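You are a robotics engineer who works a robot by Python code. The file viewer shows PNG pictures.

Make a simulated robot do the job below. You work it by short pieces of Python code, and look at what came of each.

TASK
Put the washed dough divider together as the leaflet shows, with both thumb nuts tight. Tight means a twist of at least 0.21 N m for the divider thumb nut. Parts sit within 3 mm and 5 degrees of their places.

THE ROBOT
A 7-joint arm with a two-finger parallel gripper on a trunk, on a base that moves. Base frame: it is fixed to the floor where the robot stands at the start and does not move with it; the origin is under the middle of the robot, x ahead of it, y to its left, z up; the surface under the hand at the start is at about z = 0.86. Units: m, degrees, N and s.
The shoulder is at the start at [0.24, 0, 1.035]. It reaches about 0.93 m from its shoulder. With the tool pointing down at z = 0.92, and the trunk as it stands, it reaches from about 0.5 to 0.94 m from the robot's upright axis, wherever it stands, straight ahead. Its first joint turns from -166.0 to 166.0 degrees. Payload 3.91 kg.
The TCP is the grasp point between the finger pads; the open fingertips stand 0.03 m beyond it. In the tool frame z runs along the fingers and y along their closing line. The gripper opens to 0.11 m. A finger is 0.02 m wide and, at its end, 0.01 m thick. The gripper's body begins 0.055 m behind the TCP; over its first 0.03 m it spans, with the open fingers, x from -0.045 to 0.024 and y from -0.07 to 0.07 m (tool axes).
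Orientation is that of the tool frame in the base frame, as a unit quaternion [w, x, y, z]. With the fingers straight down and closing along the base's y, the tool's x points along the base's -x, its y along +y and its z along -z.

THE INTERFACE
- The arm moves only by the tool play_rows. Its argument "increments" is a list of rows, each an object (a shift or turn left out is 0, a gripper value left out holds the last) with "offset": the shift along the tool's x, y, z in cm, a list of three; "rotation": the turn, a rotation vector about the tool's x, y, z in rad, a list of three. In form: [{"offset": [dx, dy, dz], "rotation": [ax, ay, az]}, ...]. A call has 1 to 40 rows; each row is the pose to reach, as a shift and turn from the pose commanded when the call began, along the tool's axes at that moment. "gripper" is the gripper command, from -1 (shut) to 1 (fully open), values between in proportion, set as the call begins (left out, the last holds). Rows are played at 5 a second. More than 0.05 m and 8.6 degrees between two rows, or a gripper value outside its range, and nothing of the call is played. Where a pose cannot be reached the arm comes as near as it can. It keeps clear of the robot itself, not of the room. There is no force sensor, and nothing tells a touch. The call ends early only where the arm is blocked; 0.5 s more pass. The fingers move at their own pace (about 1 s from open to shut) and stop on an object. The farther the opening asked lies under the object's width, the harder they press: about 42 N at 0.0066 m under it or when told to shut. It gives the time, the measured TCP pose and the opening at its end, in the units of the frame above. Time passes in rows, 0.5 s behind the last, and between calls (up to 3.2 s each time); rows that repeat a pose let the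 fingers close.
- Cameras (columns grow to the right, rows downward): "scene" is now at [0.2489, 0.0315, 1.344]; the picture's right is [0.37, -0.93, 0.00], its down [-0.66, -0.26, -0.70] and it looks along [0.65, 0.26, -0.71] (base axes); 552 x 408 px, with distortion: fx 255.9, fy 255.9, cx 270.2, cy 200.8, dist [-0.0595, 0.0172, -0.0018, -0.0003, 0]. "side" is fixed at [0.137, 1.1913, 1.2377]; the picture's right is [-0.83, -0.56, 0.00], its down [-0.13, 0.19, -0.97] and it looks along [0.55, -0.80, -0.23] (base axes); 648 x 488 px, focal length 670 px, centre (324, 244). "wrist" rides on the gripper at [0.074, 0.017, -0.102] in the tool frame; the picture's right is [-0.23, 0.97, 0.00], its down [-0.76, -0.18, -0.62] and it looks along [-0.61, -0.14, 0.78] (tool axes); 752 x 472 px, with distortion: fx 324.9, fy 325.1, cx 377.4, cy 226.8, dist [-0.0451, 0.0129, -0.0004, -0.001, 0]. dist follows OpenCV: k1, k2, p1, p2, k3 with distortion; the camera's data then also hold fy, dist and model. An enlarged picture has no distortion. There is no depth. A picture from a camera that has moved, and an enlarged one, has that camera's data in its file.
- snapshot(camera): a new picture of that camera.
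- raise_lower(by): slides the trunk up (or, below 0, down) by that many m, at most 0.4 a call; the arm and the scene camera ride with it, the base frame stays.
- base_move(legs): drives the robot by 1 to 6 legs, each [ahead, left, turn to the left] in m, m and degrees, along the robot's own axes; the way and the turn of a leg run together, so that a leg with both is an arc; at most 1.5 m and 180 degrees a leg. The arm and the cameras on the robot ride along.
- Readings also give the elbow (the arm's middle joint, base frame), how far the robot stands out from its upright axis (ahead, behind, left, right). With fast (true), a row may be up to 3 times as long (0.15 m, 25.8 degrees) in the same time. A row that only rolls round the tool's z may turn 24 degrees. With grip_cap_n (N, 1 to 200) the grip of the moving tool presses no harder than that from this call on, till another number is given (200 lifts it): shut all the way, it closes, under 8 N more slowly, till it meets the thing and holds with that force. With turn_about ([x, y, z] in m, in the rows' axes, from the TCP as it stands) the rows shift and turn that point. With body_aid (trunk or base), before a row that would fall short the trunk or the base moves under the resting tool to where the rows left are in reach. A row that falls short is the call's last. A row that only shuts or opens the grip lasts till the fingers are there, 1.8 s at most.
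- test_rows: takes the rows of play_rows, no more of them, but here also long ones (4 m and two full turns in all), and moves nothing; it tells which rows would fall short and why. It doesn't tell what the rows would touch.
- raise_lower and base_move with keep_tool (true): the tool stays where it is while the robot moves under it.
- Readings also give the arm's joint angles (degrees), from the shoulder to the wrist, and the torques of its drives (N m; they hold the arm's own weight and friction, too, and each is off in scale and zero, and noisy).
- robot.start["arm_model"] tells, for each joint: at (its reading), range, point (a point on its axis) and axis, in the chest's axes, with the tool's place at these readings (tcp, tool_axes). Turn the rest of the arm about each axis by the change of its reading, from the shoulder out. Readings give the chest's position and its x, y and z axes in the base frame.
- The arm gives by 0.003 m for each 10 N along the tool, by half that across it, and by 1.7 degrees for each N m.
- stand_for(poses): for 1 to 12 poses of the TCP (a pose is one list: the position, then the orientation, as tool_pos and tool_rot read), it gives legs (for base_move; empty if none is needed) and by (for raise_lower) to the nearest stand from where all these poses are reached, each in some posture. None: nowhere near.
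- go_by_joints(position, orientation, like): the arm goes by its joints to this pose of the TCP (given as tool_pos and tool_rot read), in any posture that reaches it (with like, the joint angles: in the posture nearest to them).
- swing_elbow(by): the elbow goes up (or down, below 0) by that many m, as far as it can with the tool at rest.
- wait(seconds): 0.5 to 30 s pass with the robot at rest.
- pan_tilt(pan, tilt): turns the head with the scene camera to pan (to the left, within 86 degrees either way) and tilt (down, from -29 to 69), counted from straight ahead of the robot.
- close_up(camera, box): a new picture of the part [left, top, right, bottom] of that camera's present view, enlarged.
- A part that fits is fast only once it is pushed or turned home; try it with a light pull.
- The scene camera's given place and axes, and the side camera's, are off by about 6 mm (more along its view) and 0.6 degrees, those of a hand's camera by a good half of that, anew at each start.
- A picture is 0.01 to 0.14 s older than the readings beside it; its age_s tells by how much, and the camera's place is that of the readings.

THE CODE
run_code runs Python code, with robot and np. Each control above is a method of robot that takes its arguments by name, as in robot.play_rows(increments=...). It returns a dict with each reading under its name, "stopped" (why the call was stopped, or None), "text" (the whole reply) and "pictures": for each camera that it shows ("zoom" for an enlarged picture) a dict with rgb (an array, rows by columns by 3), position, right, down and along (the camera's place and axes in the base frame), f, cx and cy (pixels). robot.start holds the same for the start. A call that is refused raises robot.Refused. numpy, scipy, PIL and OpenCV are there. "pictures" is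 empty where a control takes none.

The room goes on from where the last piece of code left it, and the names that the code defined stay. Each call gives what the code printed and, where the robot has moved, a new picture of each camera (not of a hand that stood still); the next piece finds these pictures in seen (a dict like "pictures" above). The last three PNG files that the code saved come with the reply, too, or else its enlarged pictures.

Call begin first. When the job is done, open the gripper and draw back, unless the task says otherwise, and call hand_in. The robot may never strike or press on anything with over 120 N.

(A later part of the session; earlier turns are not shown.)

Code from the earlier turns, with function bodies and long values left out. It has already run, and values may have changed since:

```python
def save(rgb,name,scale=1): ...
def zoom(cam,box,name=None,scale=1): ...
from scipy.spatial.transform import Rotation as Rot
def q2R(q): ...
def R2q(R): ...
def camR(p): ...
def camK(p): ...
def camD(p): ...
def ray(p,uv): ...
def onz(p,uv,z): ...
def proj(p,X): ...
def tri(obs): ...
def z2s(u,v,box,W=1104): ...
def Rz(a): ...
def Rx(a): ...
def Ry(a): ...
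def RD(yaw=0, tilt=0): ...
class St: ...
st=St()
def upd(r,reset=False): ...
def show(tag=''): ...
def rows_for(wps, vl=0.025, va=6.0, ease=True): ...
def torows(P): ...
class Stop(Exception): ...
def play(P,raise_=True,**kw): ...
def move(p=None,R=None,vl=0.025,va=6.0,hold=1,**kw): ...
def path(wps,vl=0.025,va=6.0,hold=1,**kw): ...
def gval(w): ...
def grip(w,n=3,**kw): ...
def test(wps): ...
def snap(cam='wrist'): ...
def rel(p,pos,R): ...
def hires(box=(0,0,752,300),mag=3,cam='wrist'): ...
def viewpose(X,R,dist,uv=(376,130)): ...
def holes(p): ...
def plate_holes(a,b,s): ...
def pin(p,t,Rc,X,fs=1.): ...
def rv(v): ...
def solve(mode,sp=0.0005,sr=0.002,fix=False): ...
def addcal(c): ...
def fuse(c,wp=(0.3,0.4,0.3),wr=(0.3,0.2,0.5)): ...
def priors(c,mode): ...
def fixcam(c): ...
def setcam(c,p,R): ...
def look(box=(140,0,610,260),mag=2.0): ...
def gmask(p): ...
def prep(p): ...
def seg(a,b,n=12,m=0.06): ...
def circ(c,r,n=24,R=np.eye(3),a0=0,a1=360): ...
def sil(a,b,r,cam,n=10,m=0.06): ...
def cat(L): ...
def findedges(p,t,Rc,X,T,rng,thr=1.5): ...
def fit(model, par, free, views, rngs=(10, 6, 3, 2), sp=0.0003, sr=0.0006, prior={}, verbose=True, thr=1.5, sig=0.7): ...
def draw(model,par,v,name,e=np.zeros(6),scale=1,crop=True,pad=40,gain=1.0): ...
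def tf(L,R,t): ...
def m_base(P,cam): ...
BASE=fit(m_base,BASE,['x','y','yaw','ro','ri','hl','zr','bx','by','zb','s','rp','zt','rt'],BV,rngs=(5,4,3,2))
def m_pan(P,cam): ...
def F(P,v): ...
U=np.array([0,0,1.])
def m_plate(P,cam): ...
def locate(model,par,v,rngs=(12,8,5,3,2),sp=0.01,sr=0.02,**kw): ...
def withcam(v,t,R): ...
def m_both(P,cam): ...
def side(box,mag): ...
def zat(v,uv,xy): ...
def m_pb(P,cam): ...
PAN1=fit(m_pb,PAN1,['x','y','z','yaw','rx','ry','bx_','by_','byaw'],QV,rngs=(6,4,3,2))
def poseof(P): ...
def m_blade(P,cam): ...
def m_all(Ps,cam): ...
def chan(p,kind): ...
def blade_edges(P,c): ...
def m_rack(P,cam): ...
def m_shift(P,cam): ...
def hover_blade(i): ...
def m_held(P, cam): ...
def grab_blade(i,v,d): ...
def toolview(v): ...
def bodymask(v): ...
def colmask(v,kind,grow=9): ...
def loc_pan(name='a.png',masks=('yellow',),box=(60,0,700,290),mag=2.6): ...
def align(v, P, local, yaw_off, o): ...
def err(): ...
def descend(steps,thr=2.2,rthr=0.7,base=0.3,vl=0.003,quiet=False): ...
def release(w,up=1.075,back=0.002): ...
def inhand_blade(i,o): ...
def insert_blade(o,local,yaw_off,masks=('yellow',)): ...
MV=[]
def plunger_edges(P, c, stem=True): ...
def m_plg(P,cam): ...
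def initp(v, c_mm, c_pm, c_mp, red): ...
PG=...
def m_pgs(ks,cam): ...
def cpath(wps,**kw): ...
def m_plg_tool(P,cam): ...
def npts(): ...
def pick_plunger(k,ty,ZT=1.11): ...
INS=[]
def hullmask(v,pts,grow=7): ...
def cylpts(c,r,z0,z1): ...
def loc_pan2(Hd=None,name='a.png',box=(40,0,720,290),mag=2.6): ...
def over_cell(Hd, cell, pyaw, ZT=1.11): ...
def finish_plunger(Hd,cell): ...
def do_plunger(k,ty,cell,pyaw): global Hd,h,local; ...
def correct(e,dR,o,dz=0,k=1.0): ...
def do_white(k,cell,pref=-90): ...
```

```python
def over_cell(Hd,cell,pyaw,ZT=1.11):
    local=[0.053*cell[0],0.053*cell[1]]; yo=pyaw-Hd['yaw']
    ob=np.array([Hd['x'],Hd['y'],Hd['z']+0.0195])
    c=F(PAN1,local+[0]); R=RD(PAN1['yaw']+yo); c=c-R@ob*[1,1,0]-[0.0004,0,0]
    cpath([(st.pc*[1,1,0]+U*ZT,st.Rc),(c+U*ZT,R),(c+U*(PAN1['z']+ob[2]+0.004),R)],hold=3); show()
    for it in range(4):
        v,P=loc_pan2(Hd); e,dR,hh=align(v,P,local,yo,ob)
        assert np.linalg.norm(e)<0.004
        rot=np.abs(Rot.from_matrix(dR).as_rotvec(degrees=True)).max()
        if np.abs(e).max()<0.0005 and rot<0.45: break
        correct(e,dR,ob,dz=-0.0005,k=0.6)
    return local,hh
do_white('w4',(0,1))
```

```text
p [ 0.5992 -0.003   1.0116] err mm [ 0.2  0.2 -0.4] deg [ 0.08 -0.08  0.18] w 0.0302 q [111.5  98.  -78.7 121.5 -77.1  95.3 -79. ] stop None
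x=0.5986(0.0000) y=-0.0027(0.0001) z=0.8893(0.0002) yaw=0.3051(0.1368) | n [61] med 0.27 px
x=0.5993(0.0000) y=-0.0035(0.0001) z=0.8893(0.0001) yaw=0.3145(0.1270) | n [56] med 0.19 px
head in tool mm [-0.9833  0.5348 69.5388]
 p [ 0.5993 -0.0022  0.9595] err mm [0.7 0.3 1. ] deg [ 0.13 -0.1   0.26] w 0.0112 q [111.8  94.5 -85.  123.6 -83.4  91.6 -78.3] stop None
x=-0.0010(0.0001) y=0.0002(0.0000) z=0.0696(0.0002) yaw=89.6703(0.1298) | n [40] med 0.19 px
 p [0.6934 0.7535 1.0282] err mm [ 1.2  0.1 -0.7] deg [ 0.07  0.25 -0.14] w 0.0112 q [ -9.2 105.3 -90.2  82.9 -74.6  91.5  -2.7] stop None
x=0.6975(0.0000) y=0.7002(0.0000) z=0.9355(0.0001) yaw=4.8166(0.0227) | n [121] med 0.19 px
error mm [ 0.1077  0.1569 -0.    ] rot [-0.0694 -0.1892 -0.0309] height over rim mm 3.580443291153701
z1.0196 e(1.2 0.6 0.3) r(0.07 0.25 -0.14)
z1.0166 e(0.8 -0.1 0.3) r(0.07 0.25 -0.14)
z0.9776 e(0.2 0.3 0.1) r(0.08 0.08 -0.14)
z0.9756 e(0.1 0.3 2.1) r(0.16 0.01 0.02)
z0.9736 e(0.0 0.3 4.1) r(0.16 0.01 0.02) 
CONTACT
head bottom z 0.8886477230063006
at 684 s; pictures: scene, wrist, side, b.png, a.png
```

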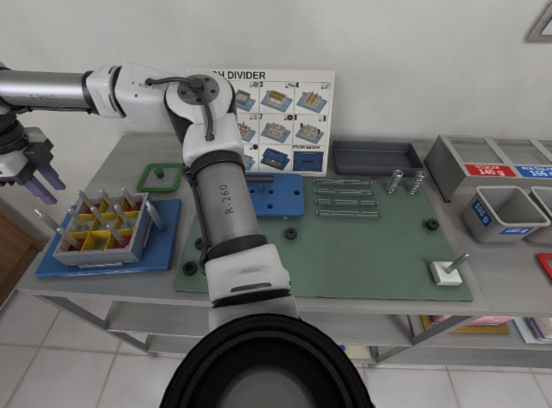

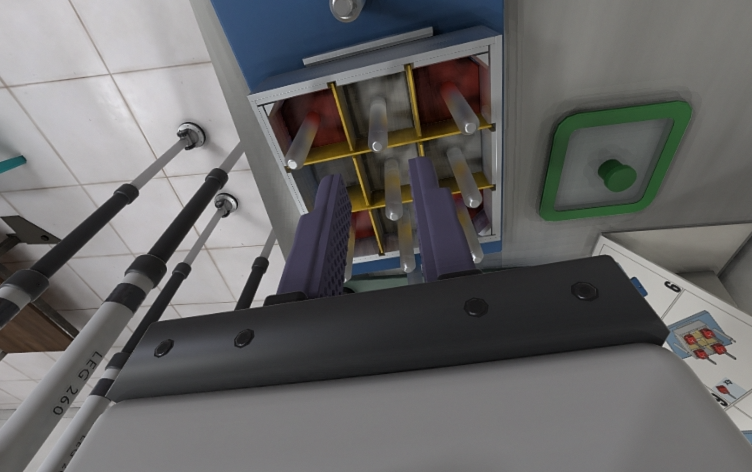

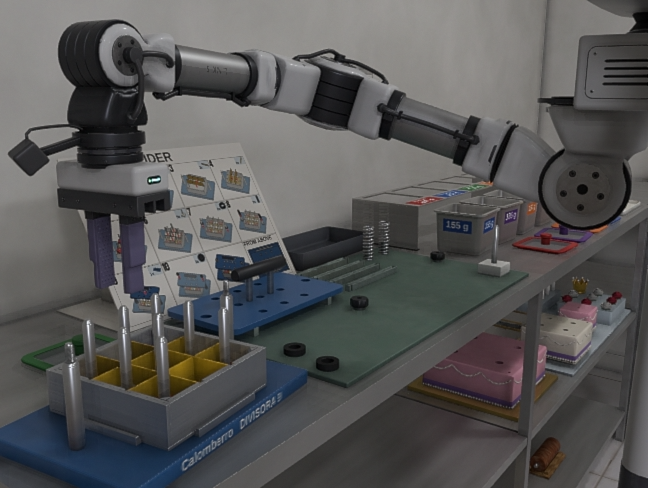

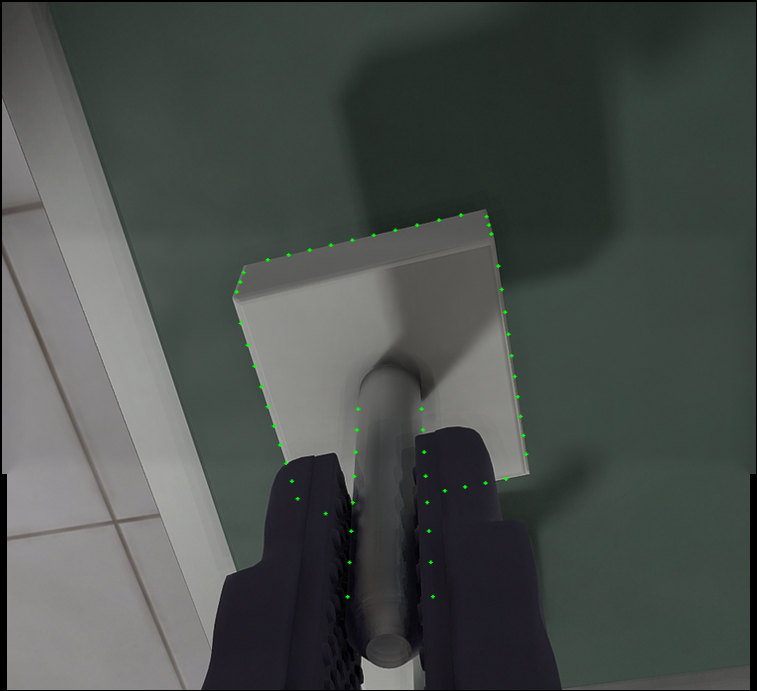

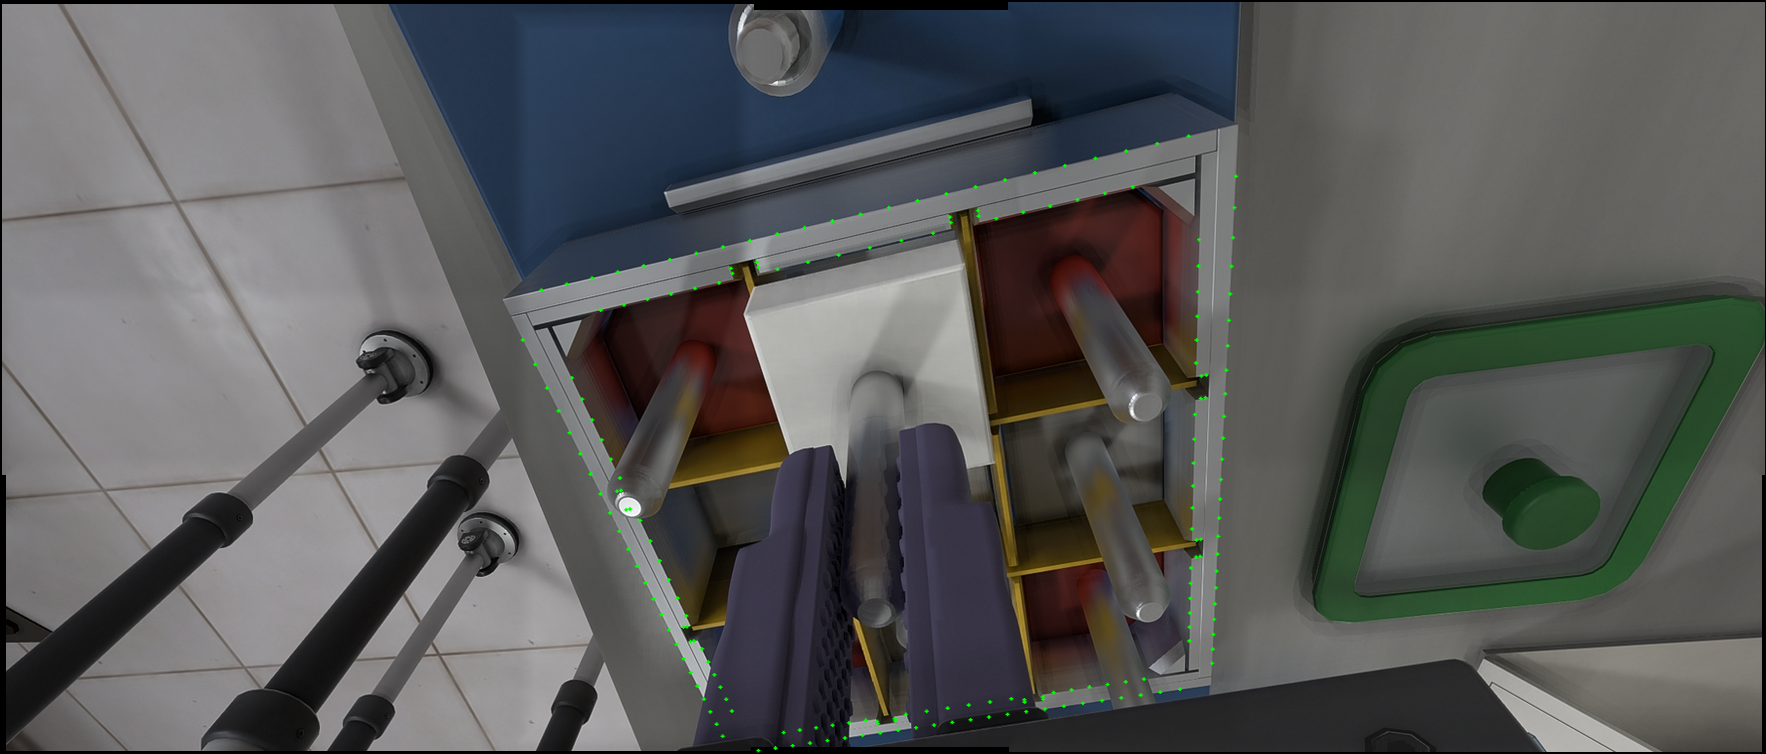

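```python
do_white('w5',(-1,0))
```

```text
p [ 0.5913 -0.0997  1.0121] err mm [-0.5 -0.4  0.1] deg [ 0.08 -0.08  0.26] w 0.03 q [112.6  99.7 -82.6 107.2 -78.4  94.  -92. ] stop None
x=0.5916(0.0000) y=-0.0989(0.0001) z=0.8891(0.0002) yaw=-182.3334(0.1322) | n [62] med 0.19 px
x=0.5912(0.0000) y=-0.0992(0.0001) z=0.8885(0.0002) yaw=-182.3567(0.1258) | n [56] med 0.20 px
head in tool mm [-0.3302 -1.2293 70.7198]
 p [ 0.5917 -0.0993  0.9606] err mm [ 1.  -0.2  2.1] deg [ 0.07 -0.14 -0.01] w 0.0111 q [112.8  96.2 -87.6 109.1 -83.3  90.1 -90.8] stop None
x=-0.0003(0.0001) y=0.0001(0.0000) z=0.0708(0.0002) yaw=-89.8238(0.1491) | n [42] med 0.28 px
 p [0.6455 0.6956 1.0295] err mm [ 1.5  0.3 -0.6] deg [-0.01  0.16 -0.29] w 0.0111 q [  0.3 107.6 -87.4 100.9 -72.1  89.2   6.6] stop None
x=0.6968(0.0000) y=0.7002(0.0001) z=0.9355(0.0001) yaw=4.9486(0.0298) | n [78] med 0.12 px
error mm [-0.6502  0.065  -0.    ] rot [ 0.041  -0.1235  0.2689] height over rim mm 3.8820011131727172
x=0.6972(0.0000) y=0.6996(0.0001) z=0.9359(0.0001) yaw=4.8304(0.0267) | n [77] med 0.13 px
error mm [ 0.3654  0.0276 -0.    ] rot [ 0.0628 -0.0794 -0.2432] height over rim mm 3.515277694517094
z1.0204 e(1.8 0.6 1.1) r(-0.01 0.16 0.13)
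z1.0174 e(1.7 -0.4 0.4) r(-0.01 0.16 0.13)
z0.9804 e(1.1 0.6 0.1) r(0.00 0.00 0.13)
z0.9784 e(1.1 0.7 1.6) r(0.00 0.00 0.13)
z0.9764 e(1.1 0.7 3.6) r(0.00 0.00 0.13) 
CONTACT
head bottom z 0.8896582818409738
at 729 s; pictures: scene, wrist, side, b.png, a.png
```

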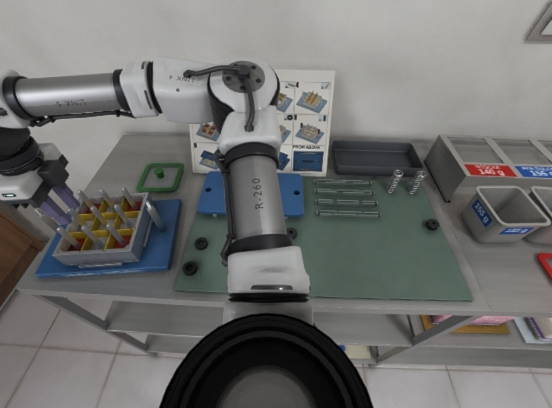

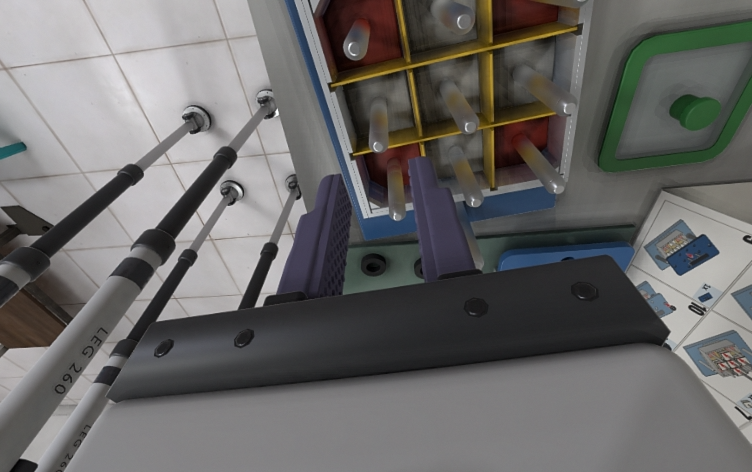

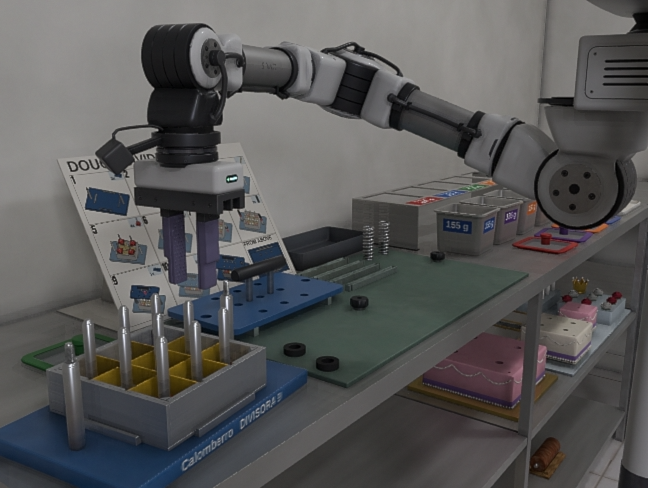

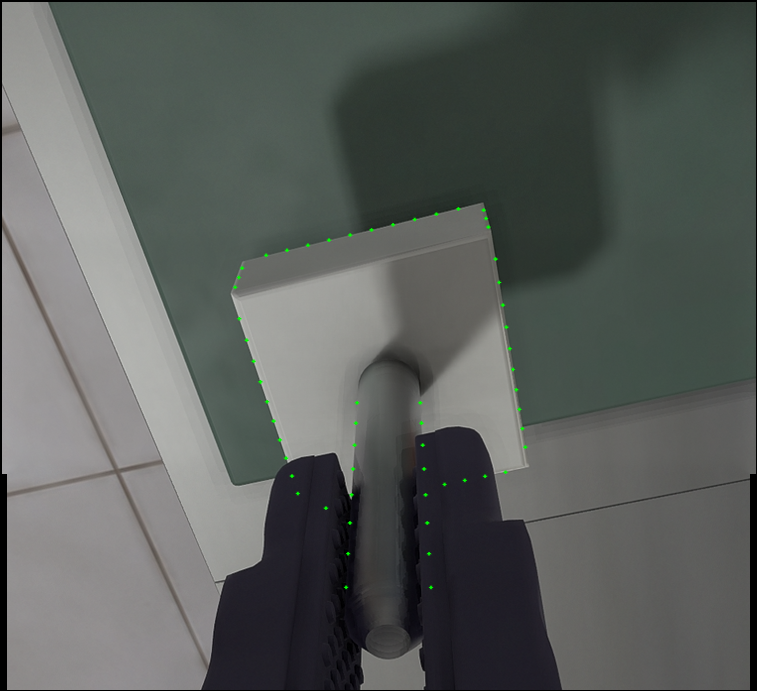

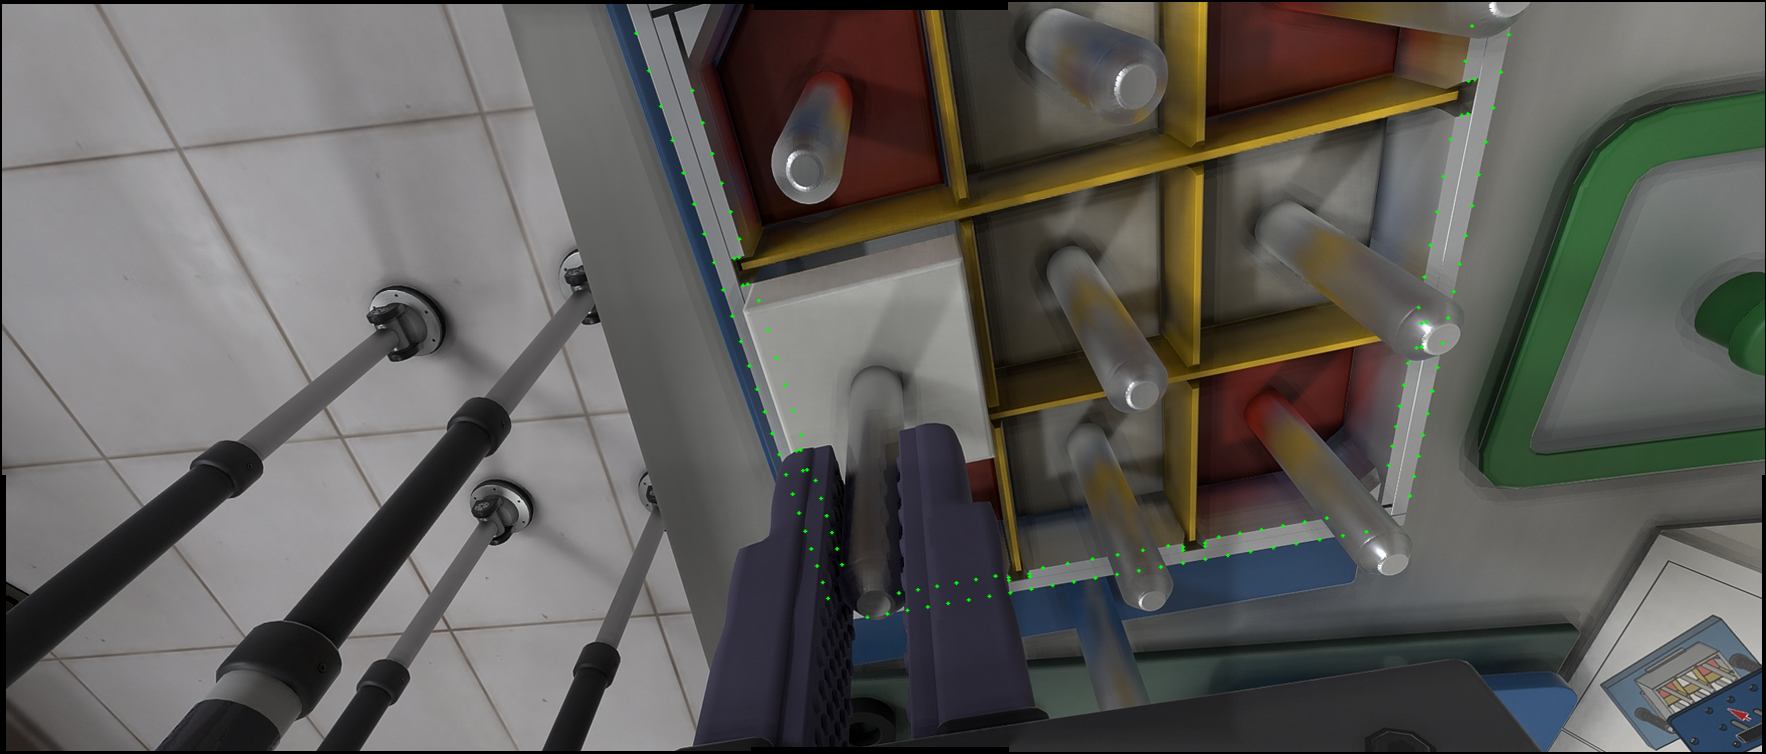

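```python
cpath([(st.pc*[1,1,0]+U*1.12,st.Rc),viewpose([0.70,0.70,0.94],RD(-90,25),0.35,(376,115))],gripper=1.0,hold=2)
TOP1=look((200,0,560,260),3); save(TOP1['rgb'],'a.png')
RV=[]
for R,d in [(RD(-90,25),0.30),(RD(-180,5),0.30)]:
    cpath([viewpose([0.645,0.475,0.875],R,d,(376,110))],hold=2); RV.append(look((280,30,470,190),4))
def m_ring(P,cam):
    R,t=poseof(P); c=(cam-t)@R; L=[]; a=np.degrees(np.arctan2(c[1],c[0])); d=np.linalg.norm(c[:2])
    # origin: centre of the top face
    if d>P['ro']*1.3:
        w=np.degrees(np.arccos(min(1,P['ro']/d)))
    else: w=0
    A=np.arange(36)*10.; near=np.abs((A-a+180)%360-180)<w
    L.append(circ([0,0,0],P['ro'],36)+(~near,)); L.append(circ([0,0,-P['h']],P['ro'],36)+(near,))
    wi=np.abs((A-a+180)%360-180)
    L.append(circ([0,0,0],P['ri'],36)+(wi<70,)); L.append(circ([0,0,-P['h']],P['ri'],36)+((wi>130)&(d<0.9*c[2]),))
    return tf(L,R,t)
RG=[]
for uv in [(985,155),(962,364)]:
    X=onz(MV[0],uv,0.879)
    P=dict(x=X[0],y=X[1],z=0.879,yaw=0,ro=0.015,ri=0.0087,h=0.01)
    RG.append(fit(m_ring,P,['x','y','z','ro','ri','h'],RV+MV[:2],rngs=(6,4,3,2)))
def m_rings(Ps,cam): return sum([m_ring(P,cam) for P in Ps],[])
_=draw(m_rings,RG,RV[0],'b.png',scale=2,gain=2);_=draw(m_rings,RG,RV[1],'c.png',scale=2,gain=2)
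for s,yw in [(-1,-85),(1,-225),(1,-245)]:
    R=RD(yw,32); c=F(BASE,[0,s*0.125,0])-R@[-0.005,0,0.028]
    print(s,yw,test([(c+U*1.02,R),(c+U*0.889,R)]))
```

```text
x=0.6087(0.0004) y=0.4867(0.0003) z=0.8771(0.0014) ro=0.0161(0.0001) ri=0.0087(0.0001) h=0.0073(0.0003) | n [57, 58, 60, 50] med 0.26 px
 cam dev mm [0.22 0.54 0.16] deg [0.05 0.02 0.01]
x=0.6750(0.0002) y=0.4720(0.0003) z=0.8776(0.0015) ro=0.0159(0.0001) ri=0.0087(0.0001) h=0.0093(0.0005) | n [52, 58, 60, 55] med 0.15 px
 cam dev mm [0.21 0.54 0.1 ] deg [0.05 0.02 0.01]
-1 -85 every row is in reach
1 -225 every row is in reach
1 -245 every row is in reach
at 740 s; pictures: scene, wrist, side, a.png, b.png, c.png
```

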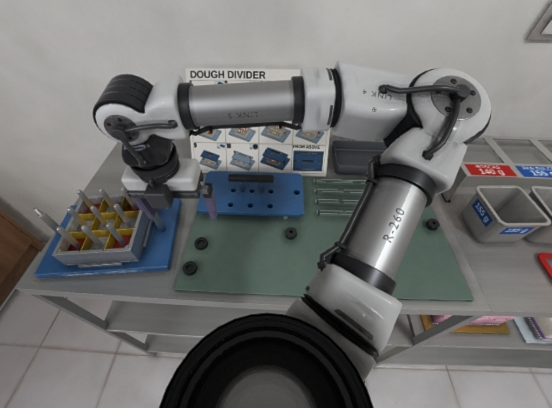

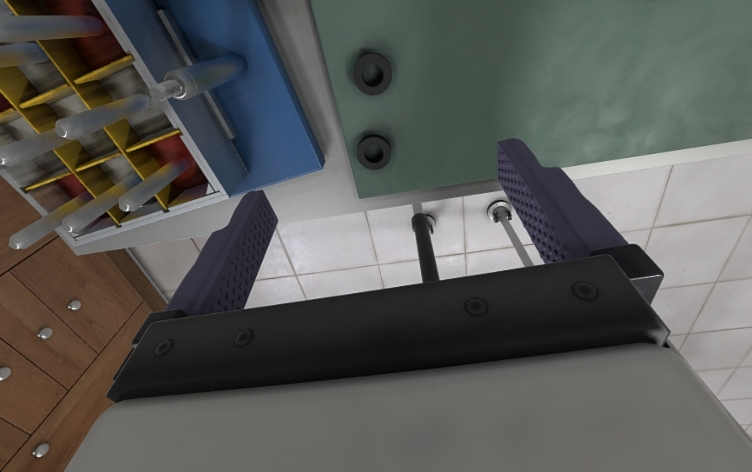

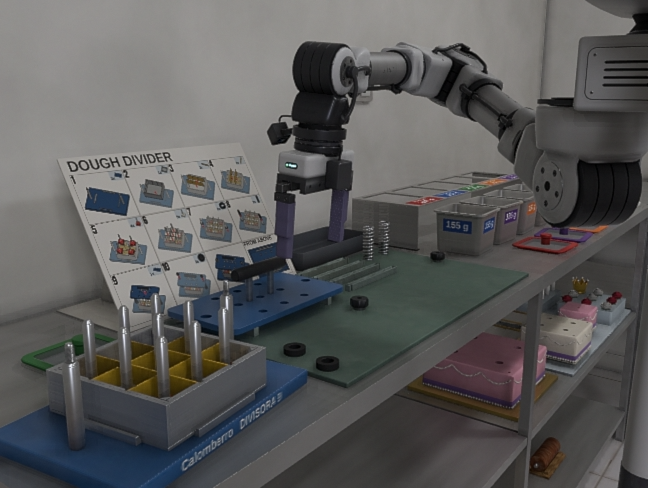

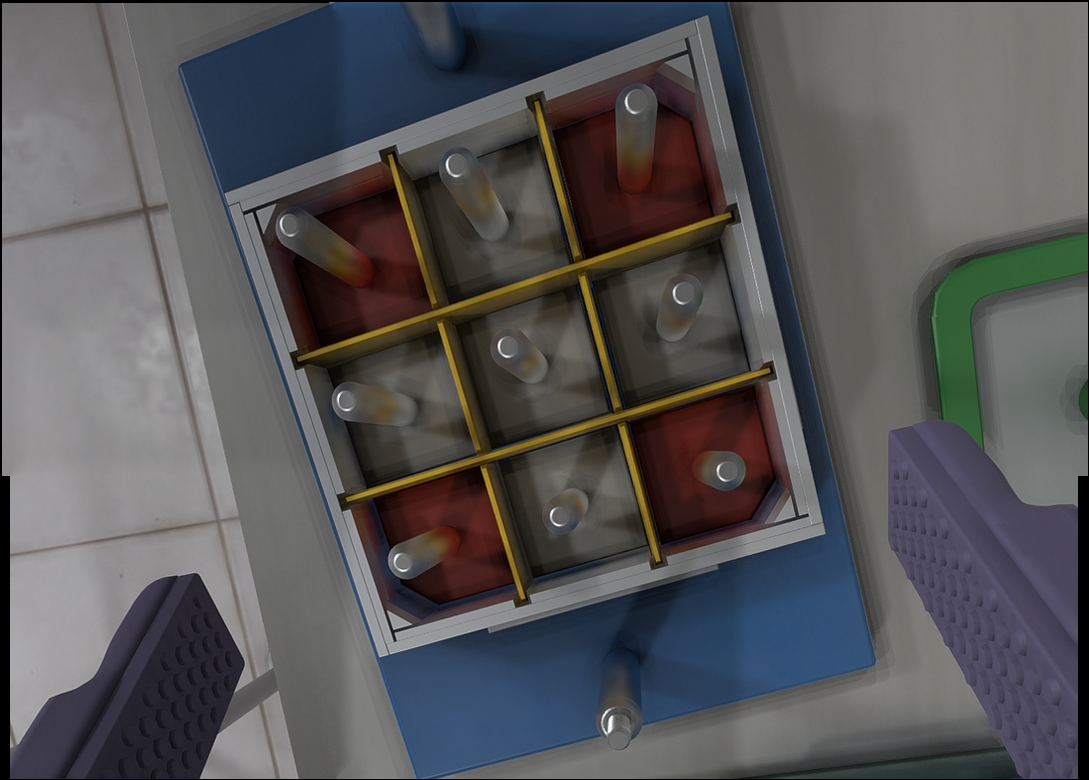

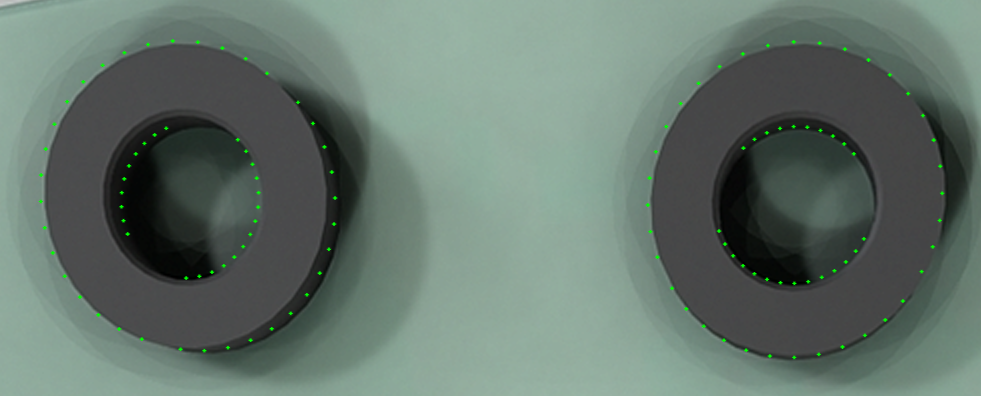

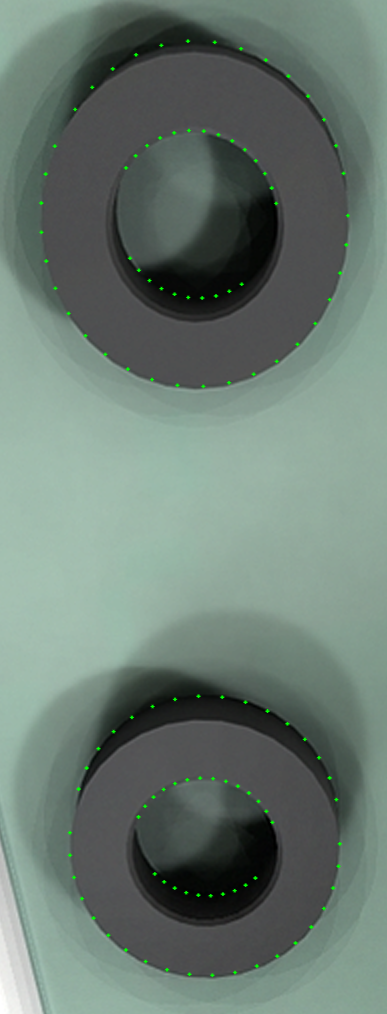

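```python
for i in range(2):
    RG[i].update(z=0.8785,ro=0.016,ri=0.0087,h=0.0098); RG[i]=fit(m_ring,RG[i],['x','y'],RV+MV[:2],rngs=(3,2))
TH=32; oring=np.array([-0.005,0,0.0285])
def ring_down(i,yw):
    P=RG[i]; R=RD(yw,TH); c=np.array([P['x'],P['y'],0])-R@oring; zc=P['z']-0.005
    cpath([(st.pc*[1,1,0]+U*1.09,st.Rc),(c+U*1.07,R),(c+U*(zc+0.03),R)],gripper=gval(0.048),hold=3); show()
    v=bodymask(look((290,110,480,250),3.3))
    Q=fit(m_ring,P,['x','y','z'],[v],rngs=(8,5,3,2),sp=0,prior=dict(z=0.0004))
    if npts()<25: draw(m_ring,P,v,'a.png',crop=False); raise Stop('ring not where expected')
    e=np.array([Q['x'],Q['y'],Q['z']-0.005])-(v['fp']+v['fR']@oring); print(e*1000)
    assert np.linalg.norm(e[:2])<0.004
    move(st.pc+e+U*0.004,vl=0.008,hold=1); move(st.pc-U*0.004,vl=0.002,hold=2); show()
    v=bodymask(look((290,110,480,250),3.3))
    Q=fit(m_ring,P,['x','y','z'],[v],rngs=(8,5,3,2),sp=0,prior=dict(z=0.0004))
    o=v['fR'].T@(np.array([Q['x'],Q['y'],Q['z']-0.005])-v['fp']); print('ring centre in tool',o*1000)
    draw(m_ring,Q,v,'a.png',crop=False,gain=1.5)
    return o
o=ring_down(1,-90)
z=side((255,290,345,375),5.5); save(z['rgb'],'b.png',1.5)
```

```text
x=0.6087(0.0002) y=0.4867(0.0002) | n [43, 55, 60, 49] med 0.32 px
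 cam dev mm [0.12 0.5  0.24] deg [0.04 0.01 0.01]
x=0.6750(0.0002) y=0.4720(0.0002) | n [52, 58, 60, 55] med 0.32 px
 cam dev mm [0.19 0.52 0.47] deg [0.05 0.01 0.01]
 p [0.6763 0.462  0.9315] err mm [1.3 0.9 1.2] deg [-0.08  0.08  0.02] w 0.0478 q [ 57.6  64.9 -81.8 134.7 -94.1  82.4 -15.8] stop None
x=0.6746(0.0000) y=0.4717(0.0000) z=0.8777(0.0002) | n [55] med 0.40 px
[ -1.2972  -0.7565 -31.2946]
 p [0.6737 0.4605 0.8993] err mm [-0.   0.2  0.3] deg [-0.08  0.08  0.02] w 0.0478 q [ 60.2  62.6 -87.2 134.7 -98.2  80.5 -18.2] stop None
x=0.6748(0.0000) y=0.4719(0.0000) z=0.8776(0.0002) | n [56] med 0.28 px
ring centre in tool [-4.0886  1.2006 28.453 ]
at 751 s; pictures: scene, wrist, side, a.png, b.png
```

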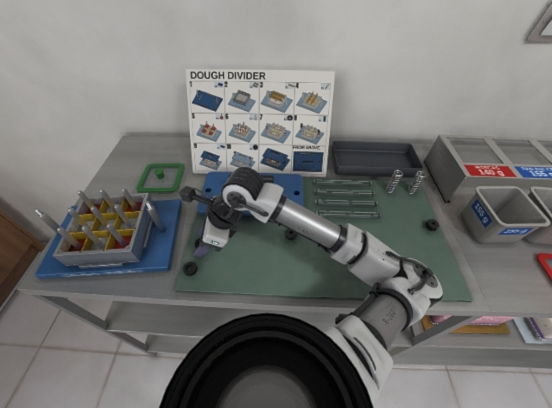

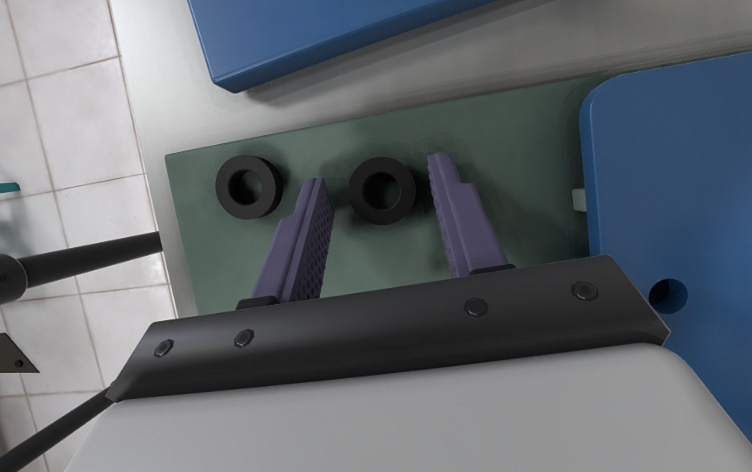

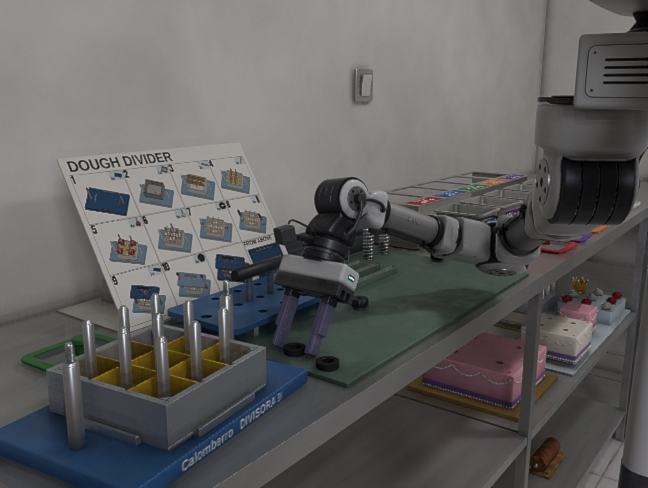

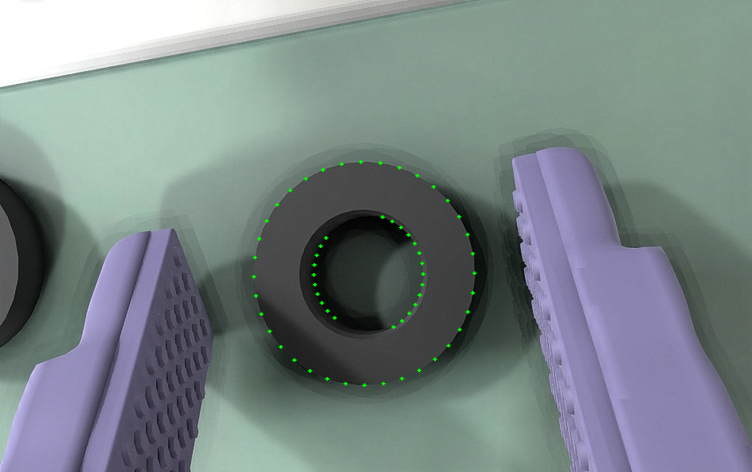

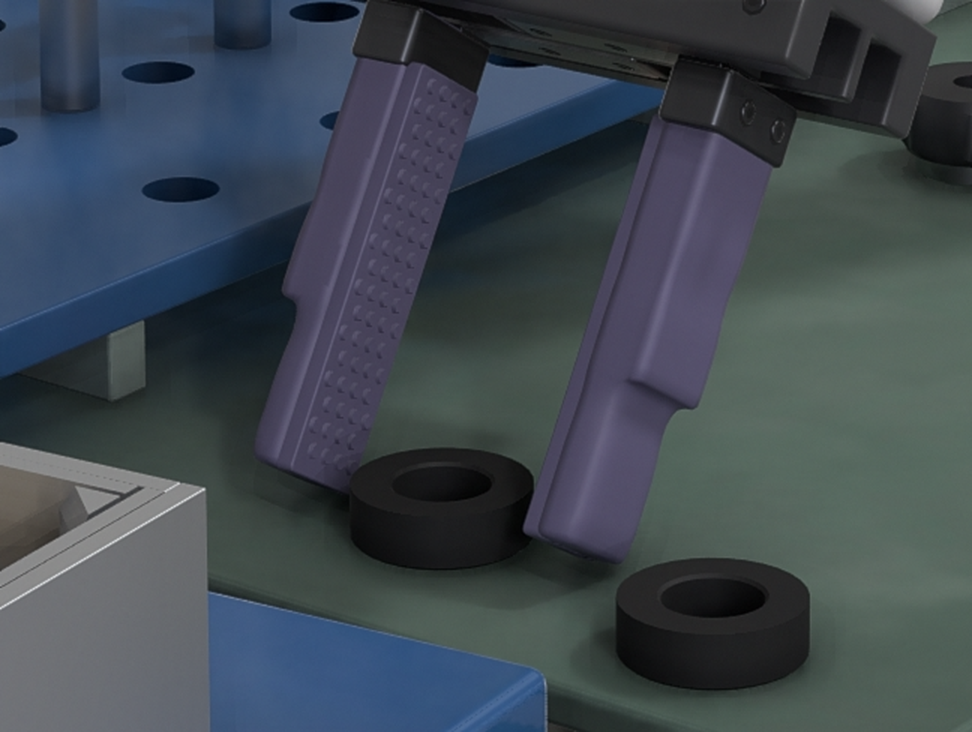

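```python
print('elbow',st.r['elbow'],st.r['chest position'])
_show=show
def show(tag=''):
    _show(tag); print('    elbow',st.r['elbow'])
move(st.pc+st.Rc@[0,0.001,0],hold=1)
grip(0,n=7,grip_cap_n=20); show()
move(st.pc+U*0.01,vl=0.004,hold=0); move(st.pc+U*0.10,vl=0.02,hold=1); show()
r=upd(robot.swing_elbow(by=0.15)); print(r['text']); show()
```

```text
elbow [0.5314, 0.042, 0.9556] [0.239, 0.3014, 1.1197]
 p [0.674  0.4598 0.8995] err mm [-0.7 -0.5  0.5] deg [-0.08  0.08  0.02] w 0.03 q [ 60.1  62.6 -87.2 134.5 -98.1  80.5 -18.4] stop None
    elbow [0.5314, 0.042, 0.9556]
 p [0.6756 0.4596 1.0098] err mm [ 0.9 -0.7  0.8] deg [-0.08  0.08  0.02] w 0.03 q [ 52.9  72.1 -69.3 133.9 -82.9  85.8 -10.5] stop None
    elbow [0.573, 0.045, 1.0195]
time_s: 759.7
tool_pos: [0.6755, 0.4597, 1.0099]
tool_rot: [-0.195, 0.68, 0.68, 0.194]
width: 0.03
joint angles: [59.4, 96.7, -81.2, 133.9, -70.2, 60.8, -16.8]
joint torques: [-0.58, 9.92, 8.4, -0.47, -0.11, -0.45, -0.03]
elbow: [0.5507, 0.0131, 1.1641]
trunk travel left (down, up): [-0.634, 0.049]
robot x, y, heading: [0.1014, 0.3001, 0.1]
stands out: [0.633, 0.34, 0.34, 0.353]
chest position: [0.24, 0.3008, 1.1189]
chest axes: [[1.0, 0.0036, 0.0002], [-0.0036, 1.0, 0.0], [-0.0002, 0.0, 1.0]]
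head pan, tilt: [0.1, 50.0]
 p [0.6755 0.4597 1.0099] err mm [ 0.8 -0.6  0.9] deg [-0.08  0.08  0.02] w 0.03 q [ 59.4  96.7 -81.2 133.9 -70.2  60.8 -16.8] stop None
    elbow [0.5507, 0.0131, 1.1641]
at 760 s; pictures: scene, wrist, side
```

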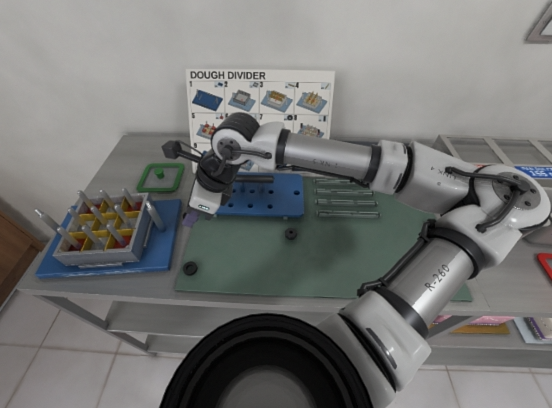

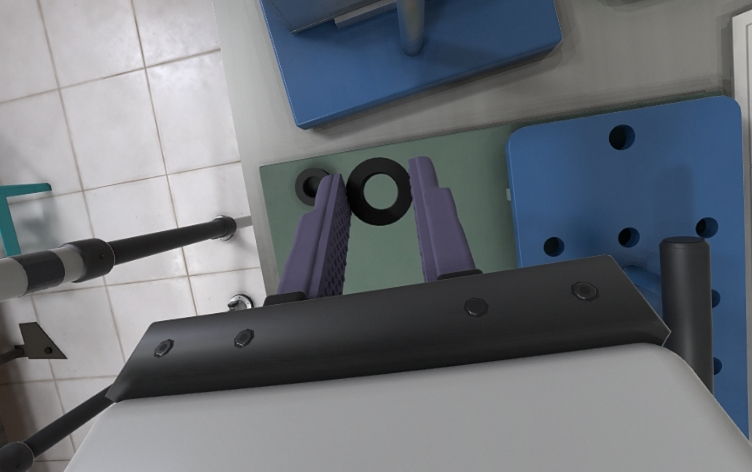

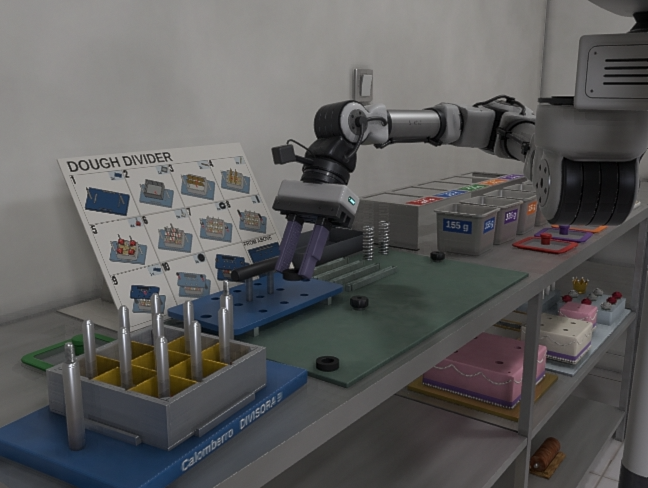

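```python
def elbow_ok(zmin=1.08,by=0.1):
    if st.r['elbow'][2]<zmin:
        upd(robot.swing_elbow(by=by)); print('   elbow raised to',st.r['elbow'])
def m_ring_tool(P,cam):
    Rt=RD(0,TH).T  # world axes (tool yaw 0) in the tool frame
    Q=dict(P,x=0,y=0,z=0.005,yaw=0)
    t=np.array([P['x'],P['y'],P['z']]); return tf(m_ring(Q,(cam-t)@Rt),Rt,t)
def ring_inhand(o):
    h=toolview(bodymask(look((310,130,450,245),4)))
    Hr=dict(RG[0],x=o[0],y=0,z=o[2],rx=0,ry=0)
    Hr=fit(m_ring_tool,Hr,['x','y','z','rx','ry'],[h],rngs=(8,5,3,2),sp=0,prior=dict(z=0.0005,rx=1,ry=3))
    draw(m_ring_tool,Hr,h,'b.png',crop=False,gain=1.5); return np.array([Hr['x'],Hr['y'],Hr['z']])
o=ring_inhand(o)
def m_post(P,cam):
    # base outline, the rails, the pan's rim and one post, shifted together
    d=np.array([P['dx'],P['dy'],P['dz']])
    return tf(m_pan(PAN1,cam-d)+[l for i,l in enumerate(m_base(BASE,cam-d)) if i>=16],np.eye(3),d)
def over_post(s,yw,o,zc):
    R=RD(yw,TH); c=F(BASE,[0,s*0.125,0])-R@o
    cpath([(st.pc*[1,1,0]+U*1.08,st.Rc),(c+U*1.05,R)],hold=0); elbow_ok(1.15)
    move(c+U*zc,R,vl=0.012,hold=3); show()
over_post(-1,-85,o,1.003)
v=bodymask(look((150,0,600,260),3)); d=dict(dx=0,dy=0,dz=0)
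_=draw(m_post,d,v,'a.png',crop=False)
```

```text
x=-0.0044(0.0001) y=0.0001(0.0000) z=0.0288(0.0001) rx=-0.8298(0.2316) ry=0.1412(0.3588) | n [50] med 0.15 px
 p [0.7097 0.5642 1.0306] err mm [0.9 0.9 0.9] deg [0.04 0.22 0.12] w 0.03 q [ 39.5 100.5 -82.4 120.3 -68.9  60.1 -15.3] stop None
    elbow [0.6352, 0.1036, 1.1886]
at 765 s; pictures: scene, wrist, side, b.png, a.png
```

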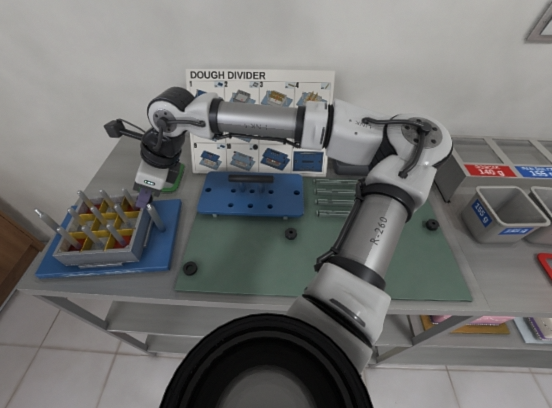

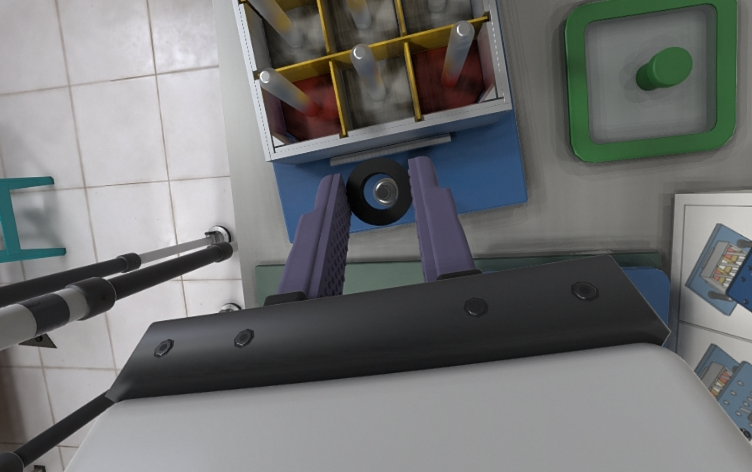

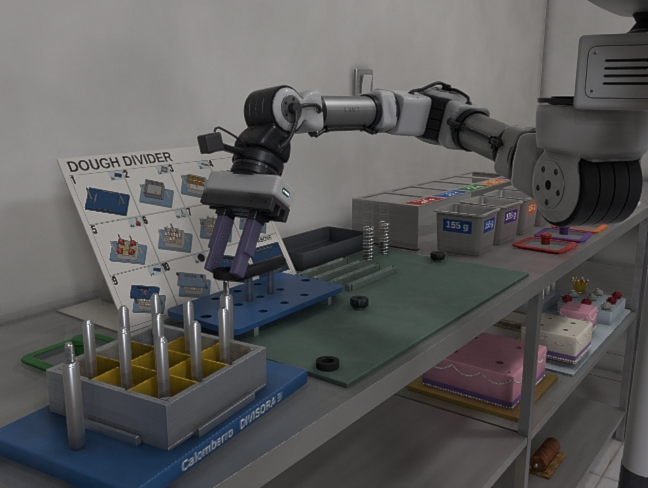

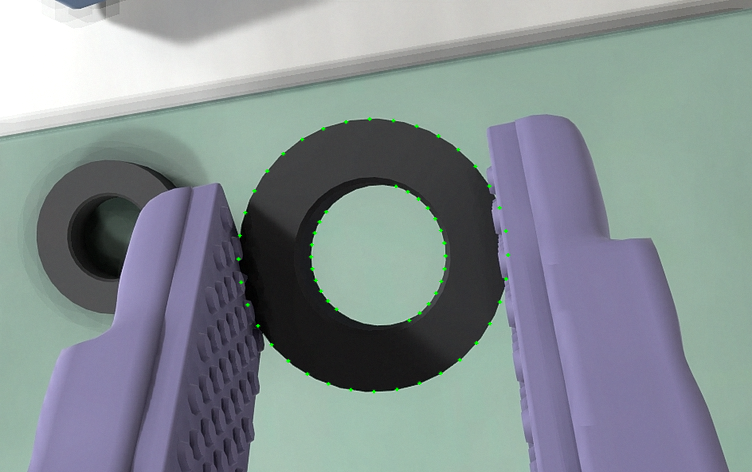

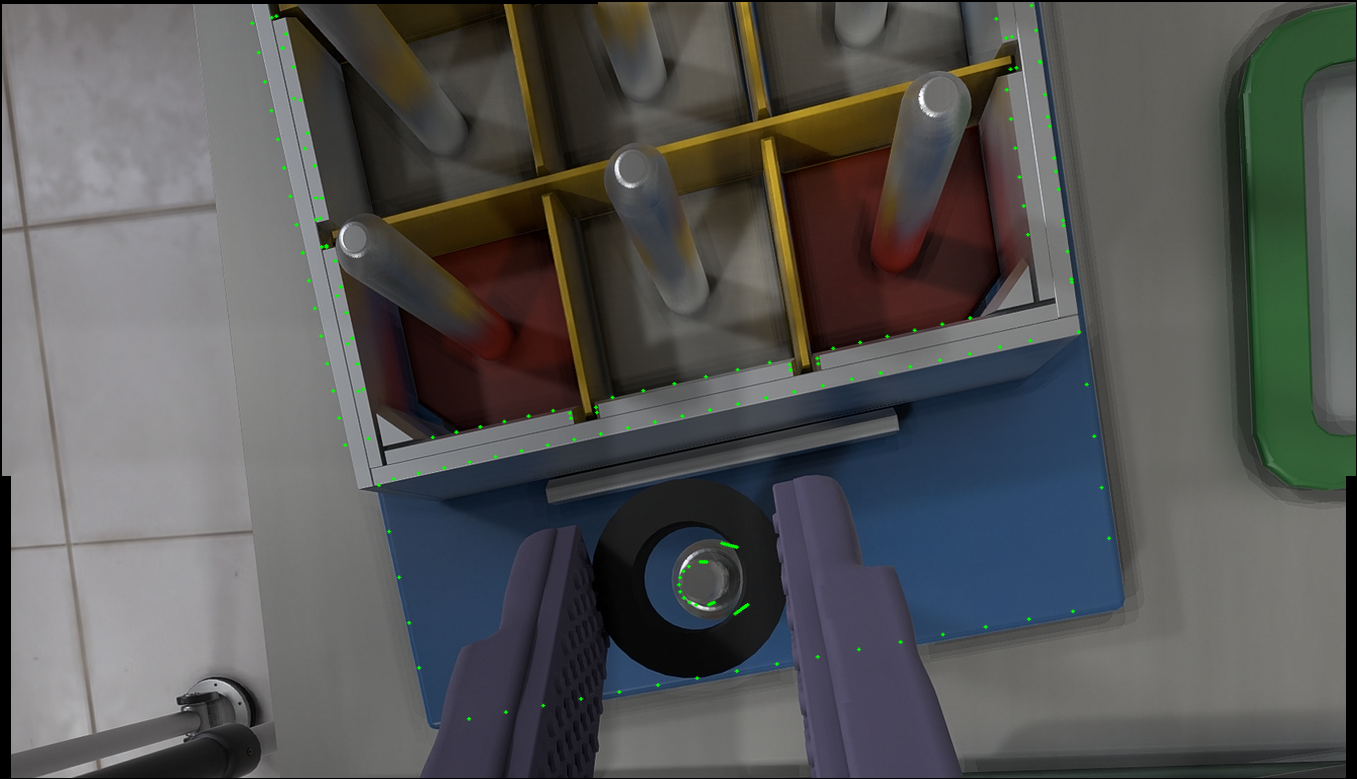

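```python
def loc_scene(v,name=None):
    colmask(v,'yellow',5)
    for c in INS: hullmask(v,cylpts(F(PAN1,list(c)+[0]),0.0065,0.91,0.989))
    def m(P,cam):
        d=np.array([P['dx'],P['dy'],P['dz']])
        return tf(m_pan(PAN1,cam-d)+[l for i,l in enumerate(m_base(BASE,cam-d)) if i>=16 and len(l[0]) in (16,20)],np.eye(3),d)
    d=fit(m,dict(dx=0,dy=0,dz=0),['dx','dy','dz'],[v],rngs=(8,5,3,2),sp=0)
    if name: draw(m,d,v,name,crop=False)
    if npts()<50: raise Stop('scene fit poor')
    return np.array([d['dx'],d['dy'],d['dz']])
def m_tip(P,cam):
    c=np.array([P['x'],P['y'],P['z']])
    return [circ(c,P['r'],24)]
def post_err(s,o):
    v=bodymask(look((150,0,600,260),2.4)); d=loc_scene(v)
    pt=F(BASE,[0,s*0.125,BASE['zt']])+d; have=v['fp']+v['fR']@o
    z=bodymask(look((345,155,420,225),6))
    T=fit(m_tip,dict(x=pt[0],y=pt[1],z=pt[2],r=0.0032),['x','y','r'],[z],rngs=(8,5,3),sp=0,thr=1.0,prior=dict(r=0.0002))
    draw(m_tip,T,z,'a.png',crop=False,gain=1.5)
    e1=(pt-have); e2=np.array([T['x'],T['y'],T['z']])-have
    print('by scene',e1*1000,'by tip',e2*1000); return e1,e2
move(st.pc+[-0.0007,-0.0007,-0.018],vl=0.005,hold=3); show()
e1,e2=post_err(-1,o)
```

```text
p [0.7073 0.5629 1.0115] err mm [-0.8  0.3 -0.2] deg [0.04 0.22 0.12] w 0.03 q [ 39.7  99.4 -84.7 121.2 -71.   58.6 -15.3] stop None
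    elbow [0.636, 0.1038, 1.1797]
dx=-0.0002(0.0000) dy=-0.0007(0.0000) dz=-0.0007(0.0001) | n [104] med 0.20 px
x=0.7074(0.0000) y=0.5746(0.0000) r=0.0035(0.0000) | n [20] med 0.96 px
by scene [ 1.092  -0.6907  8.0564] by tip [ 0.8587 -0.2103  8.0564]
at 767 s; pictures: scene, wrist, side, a.png
```

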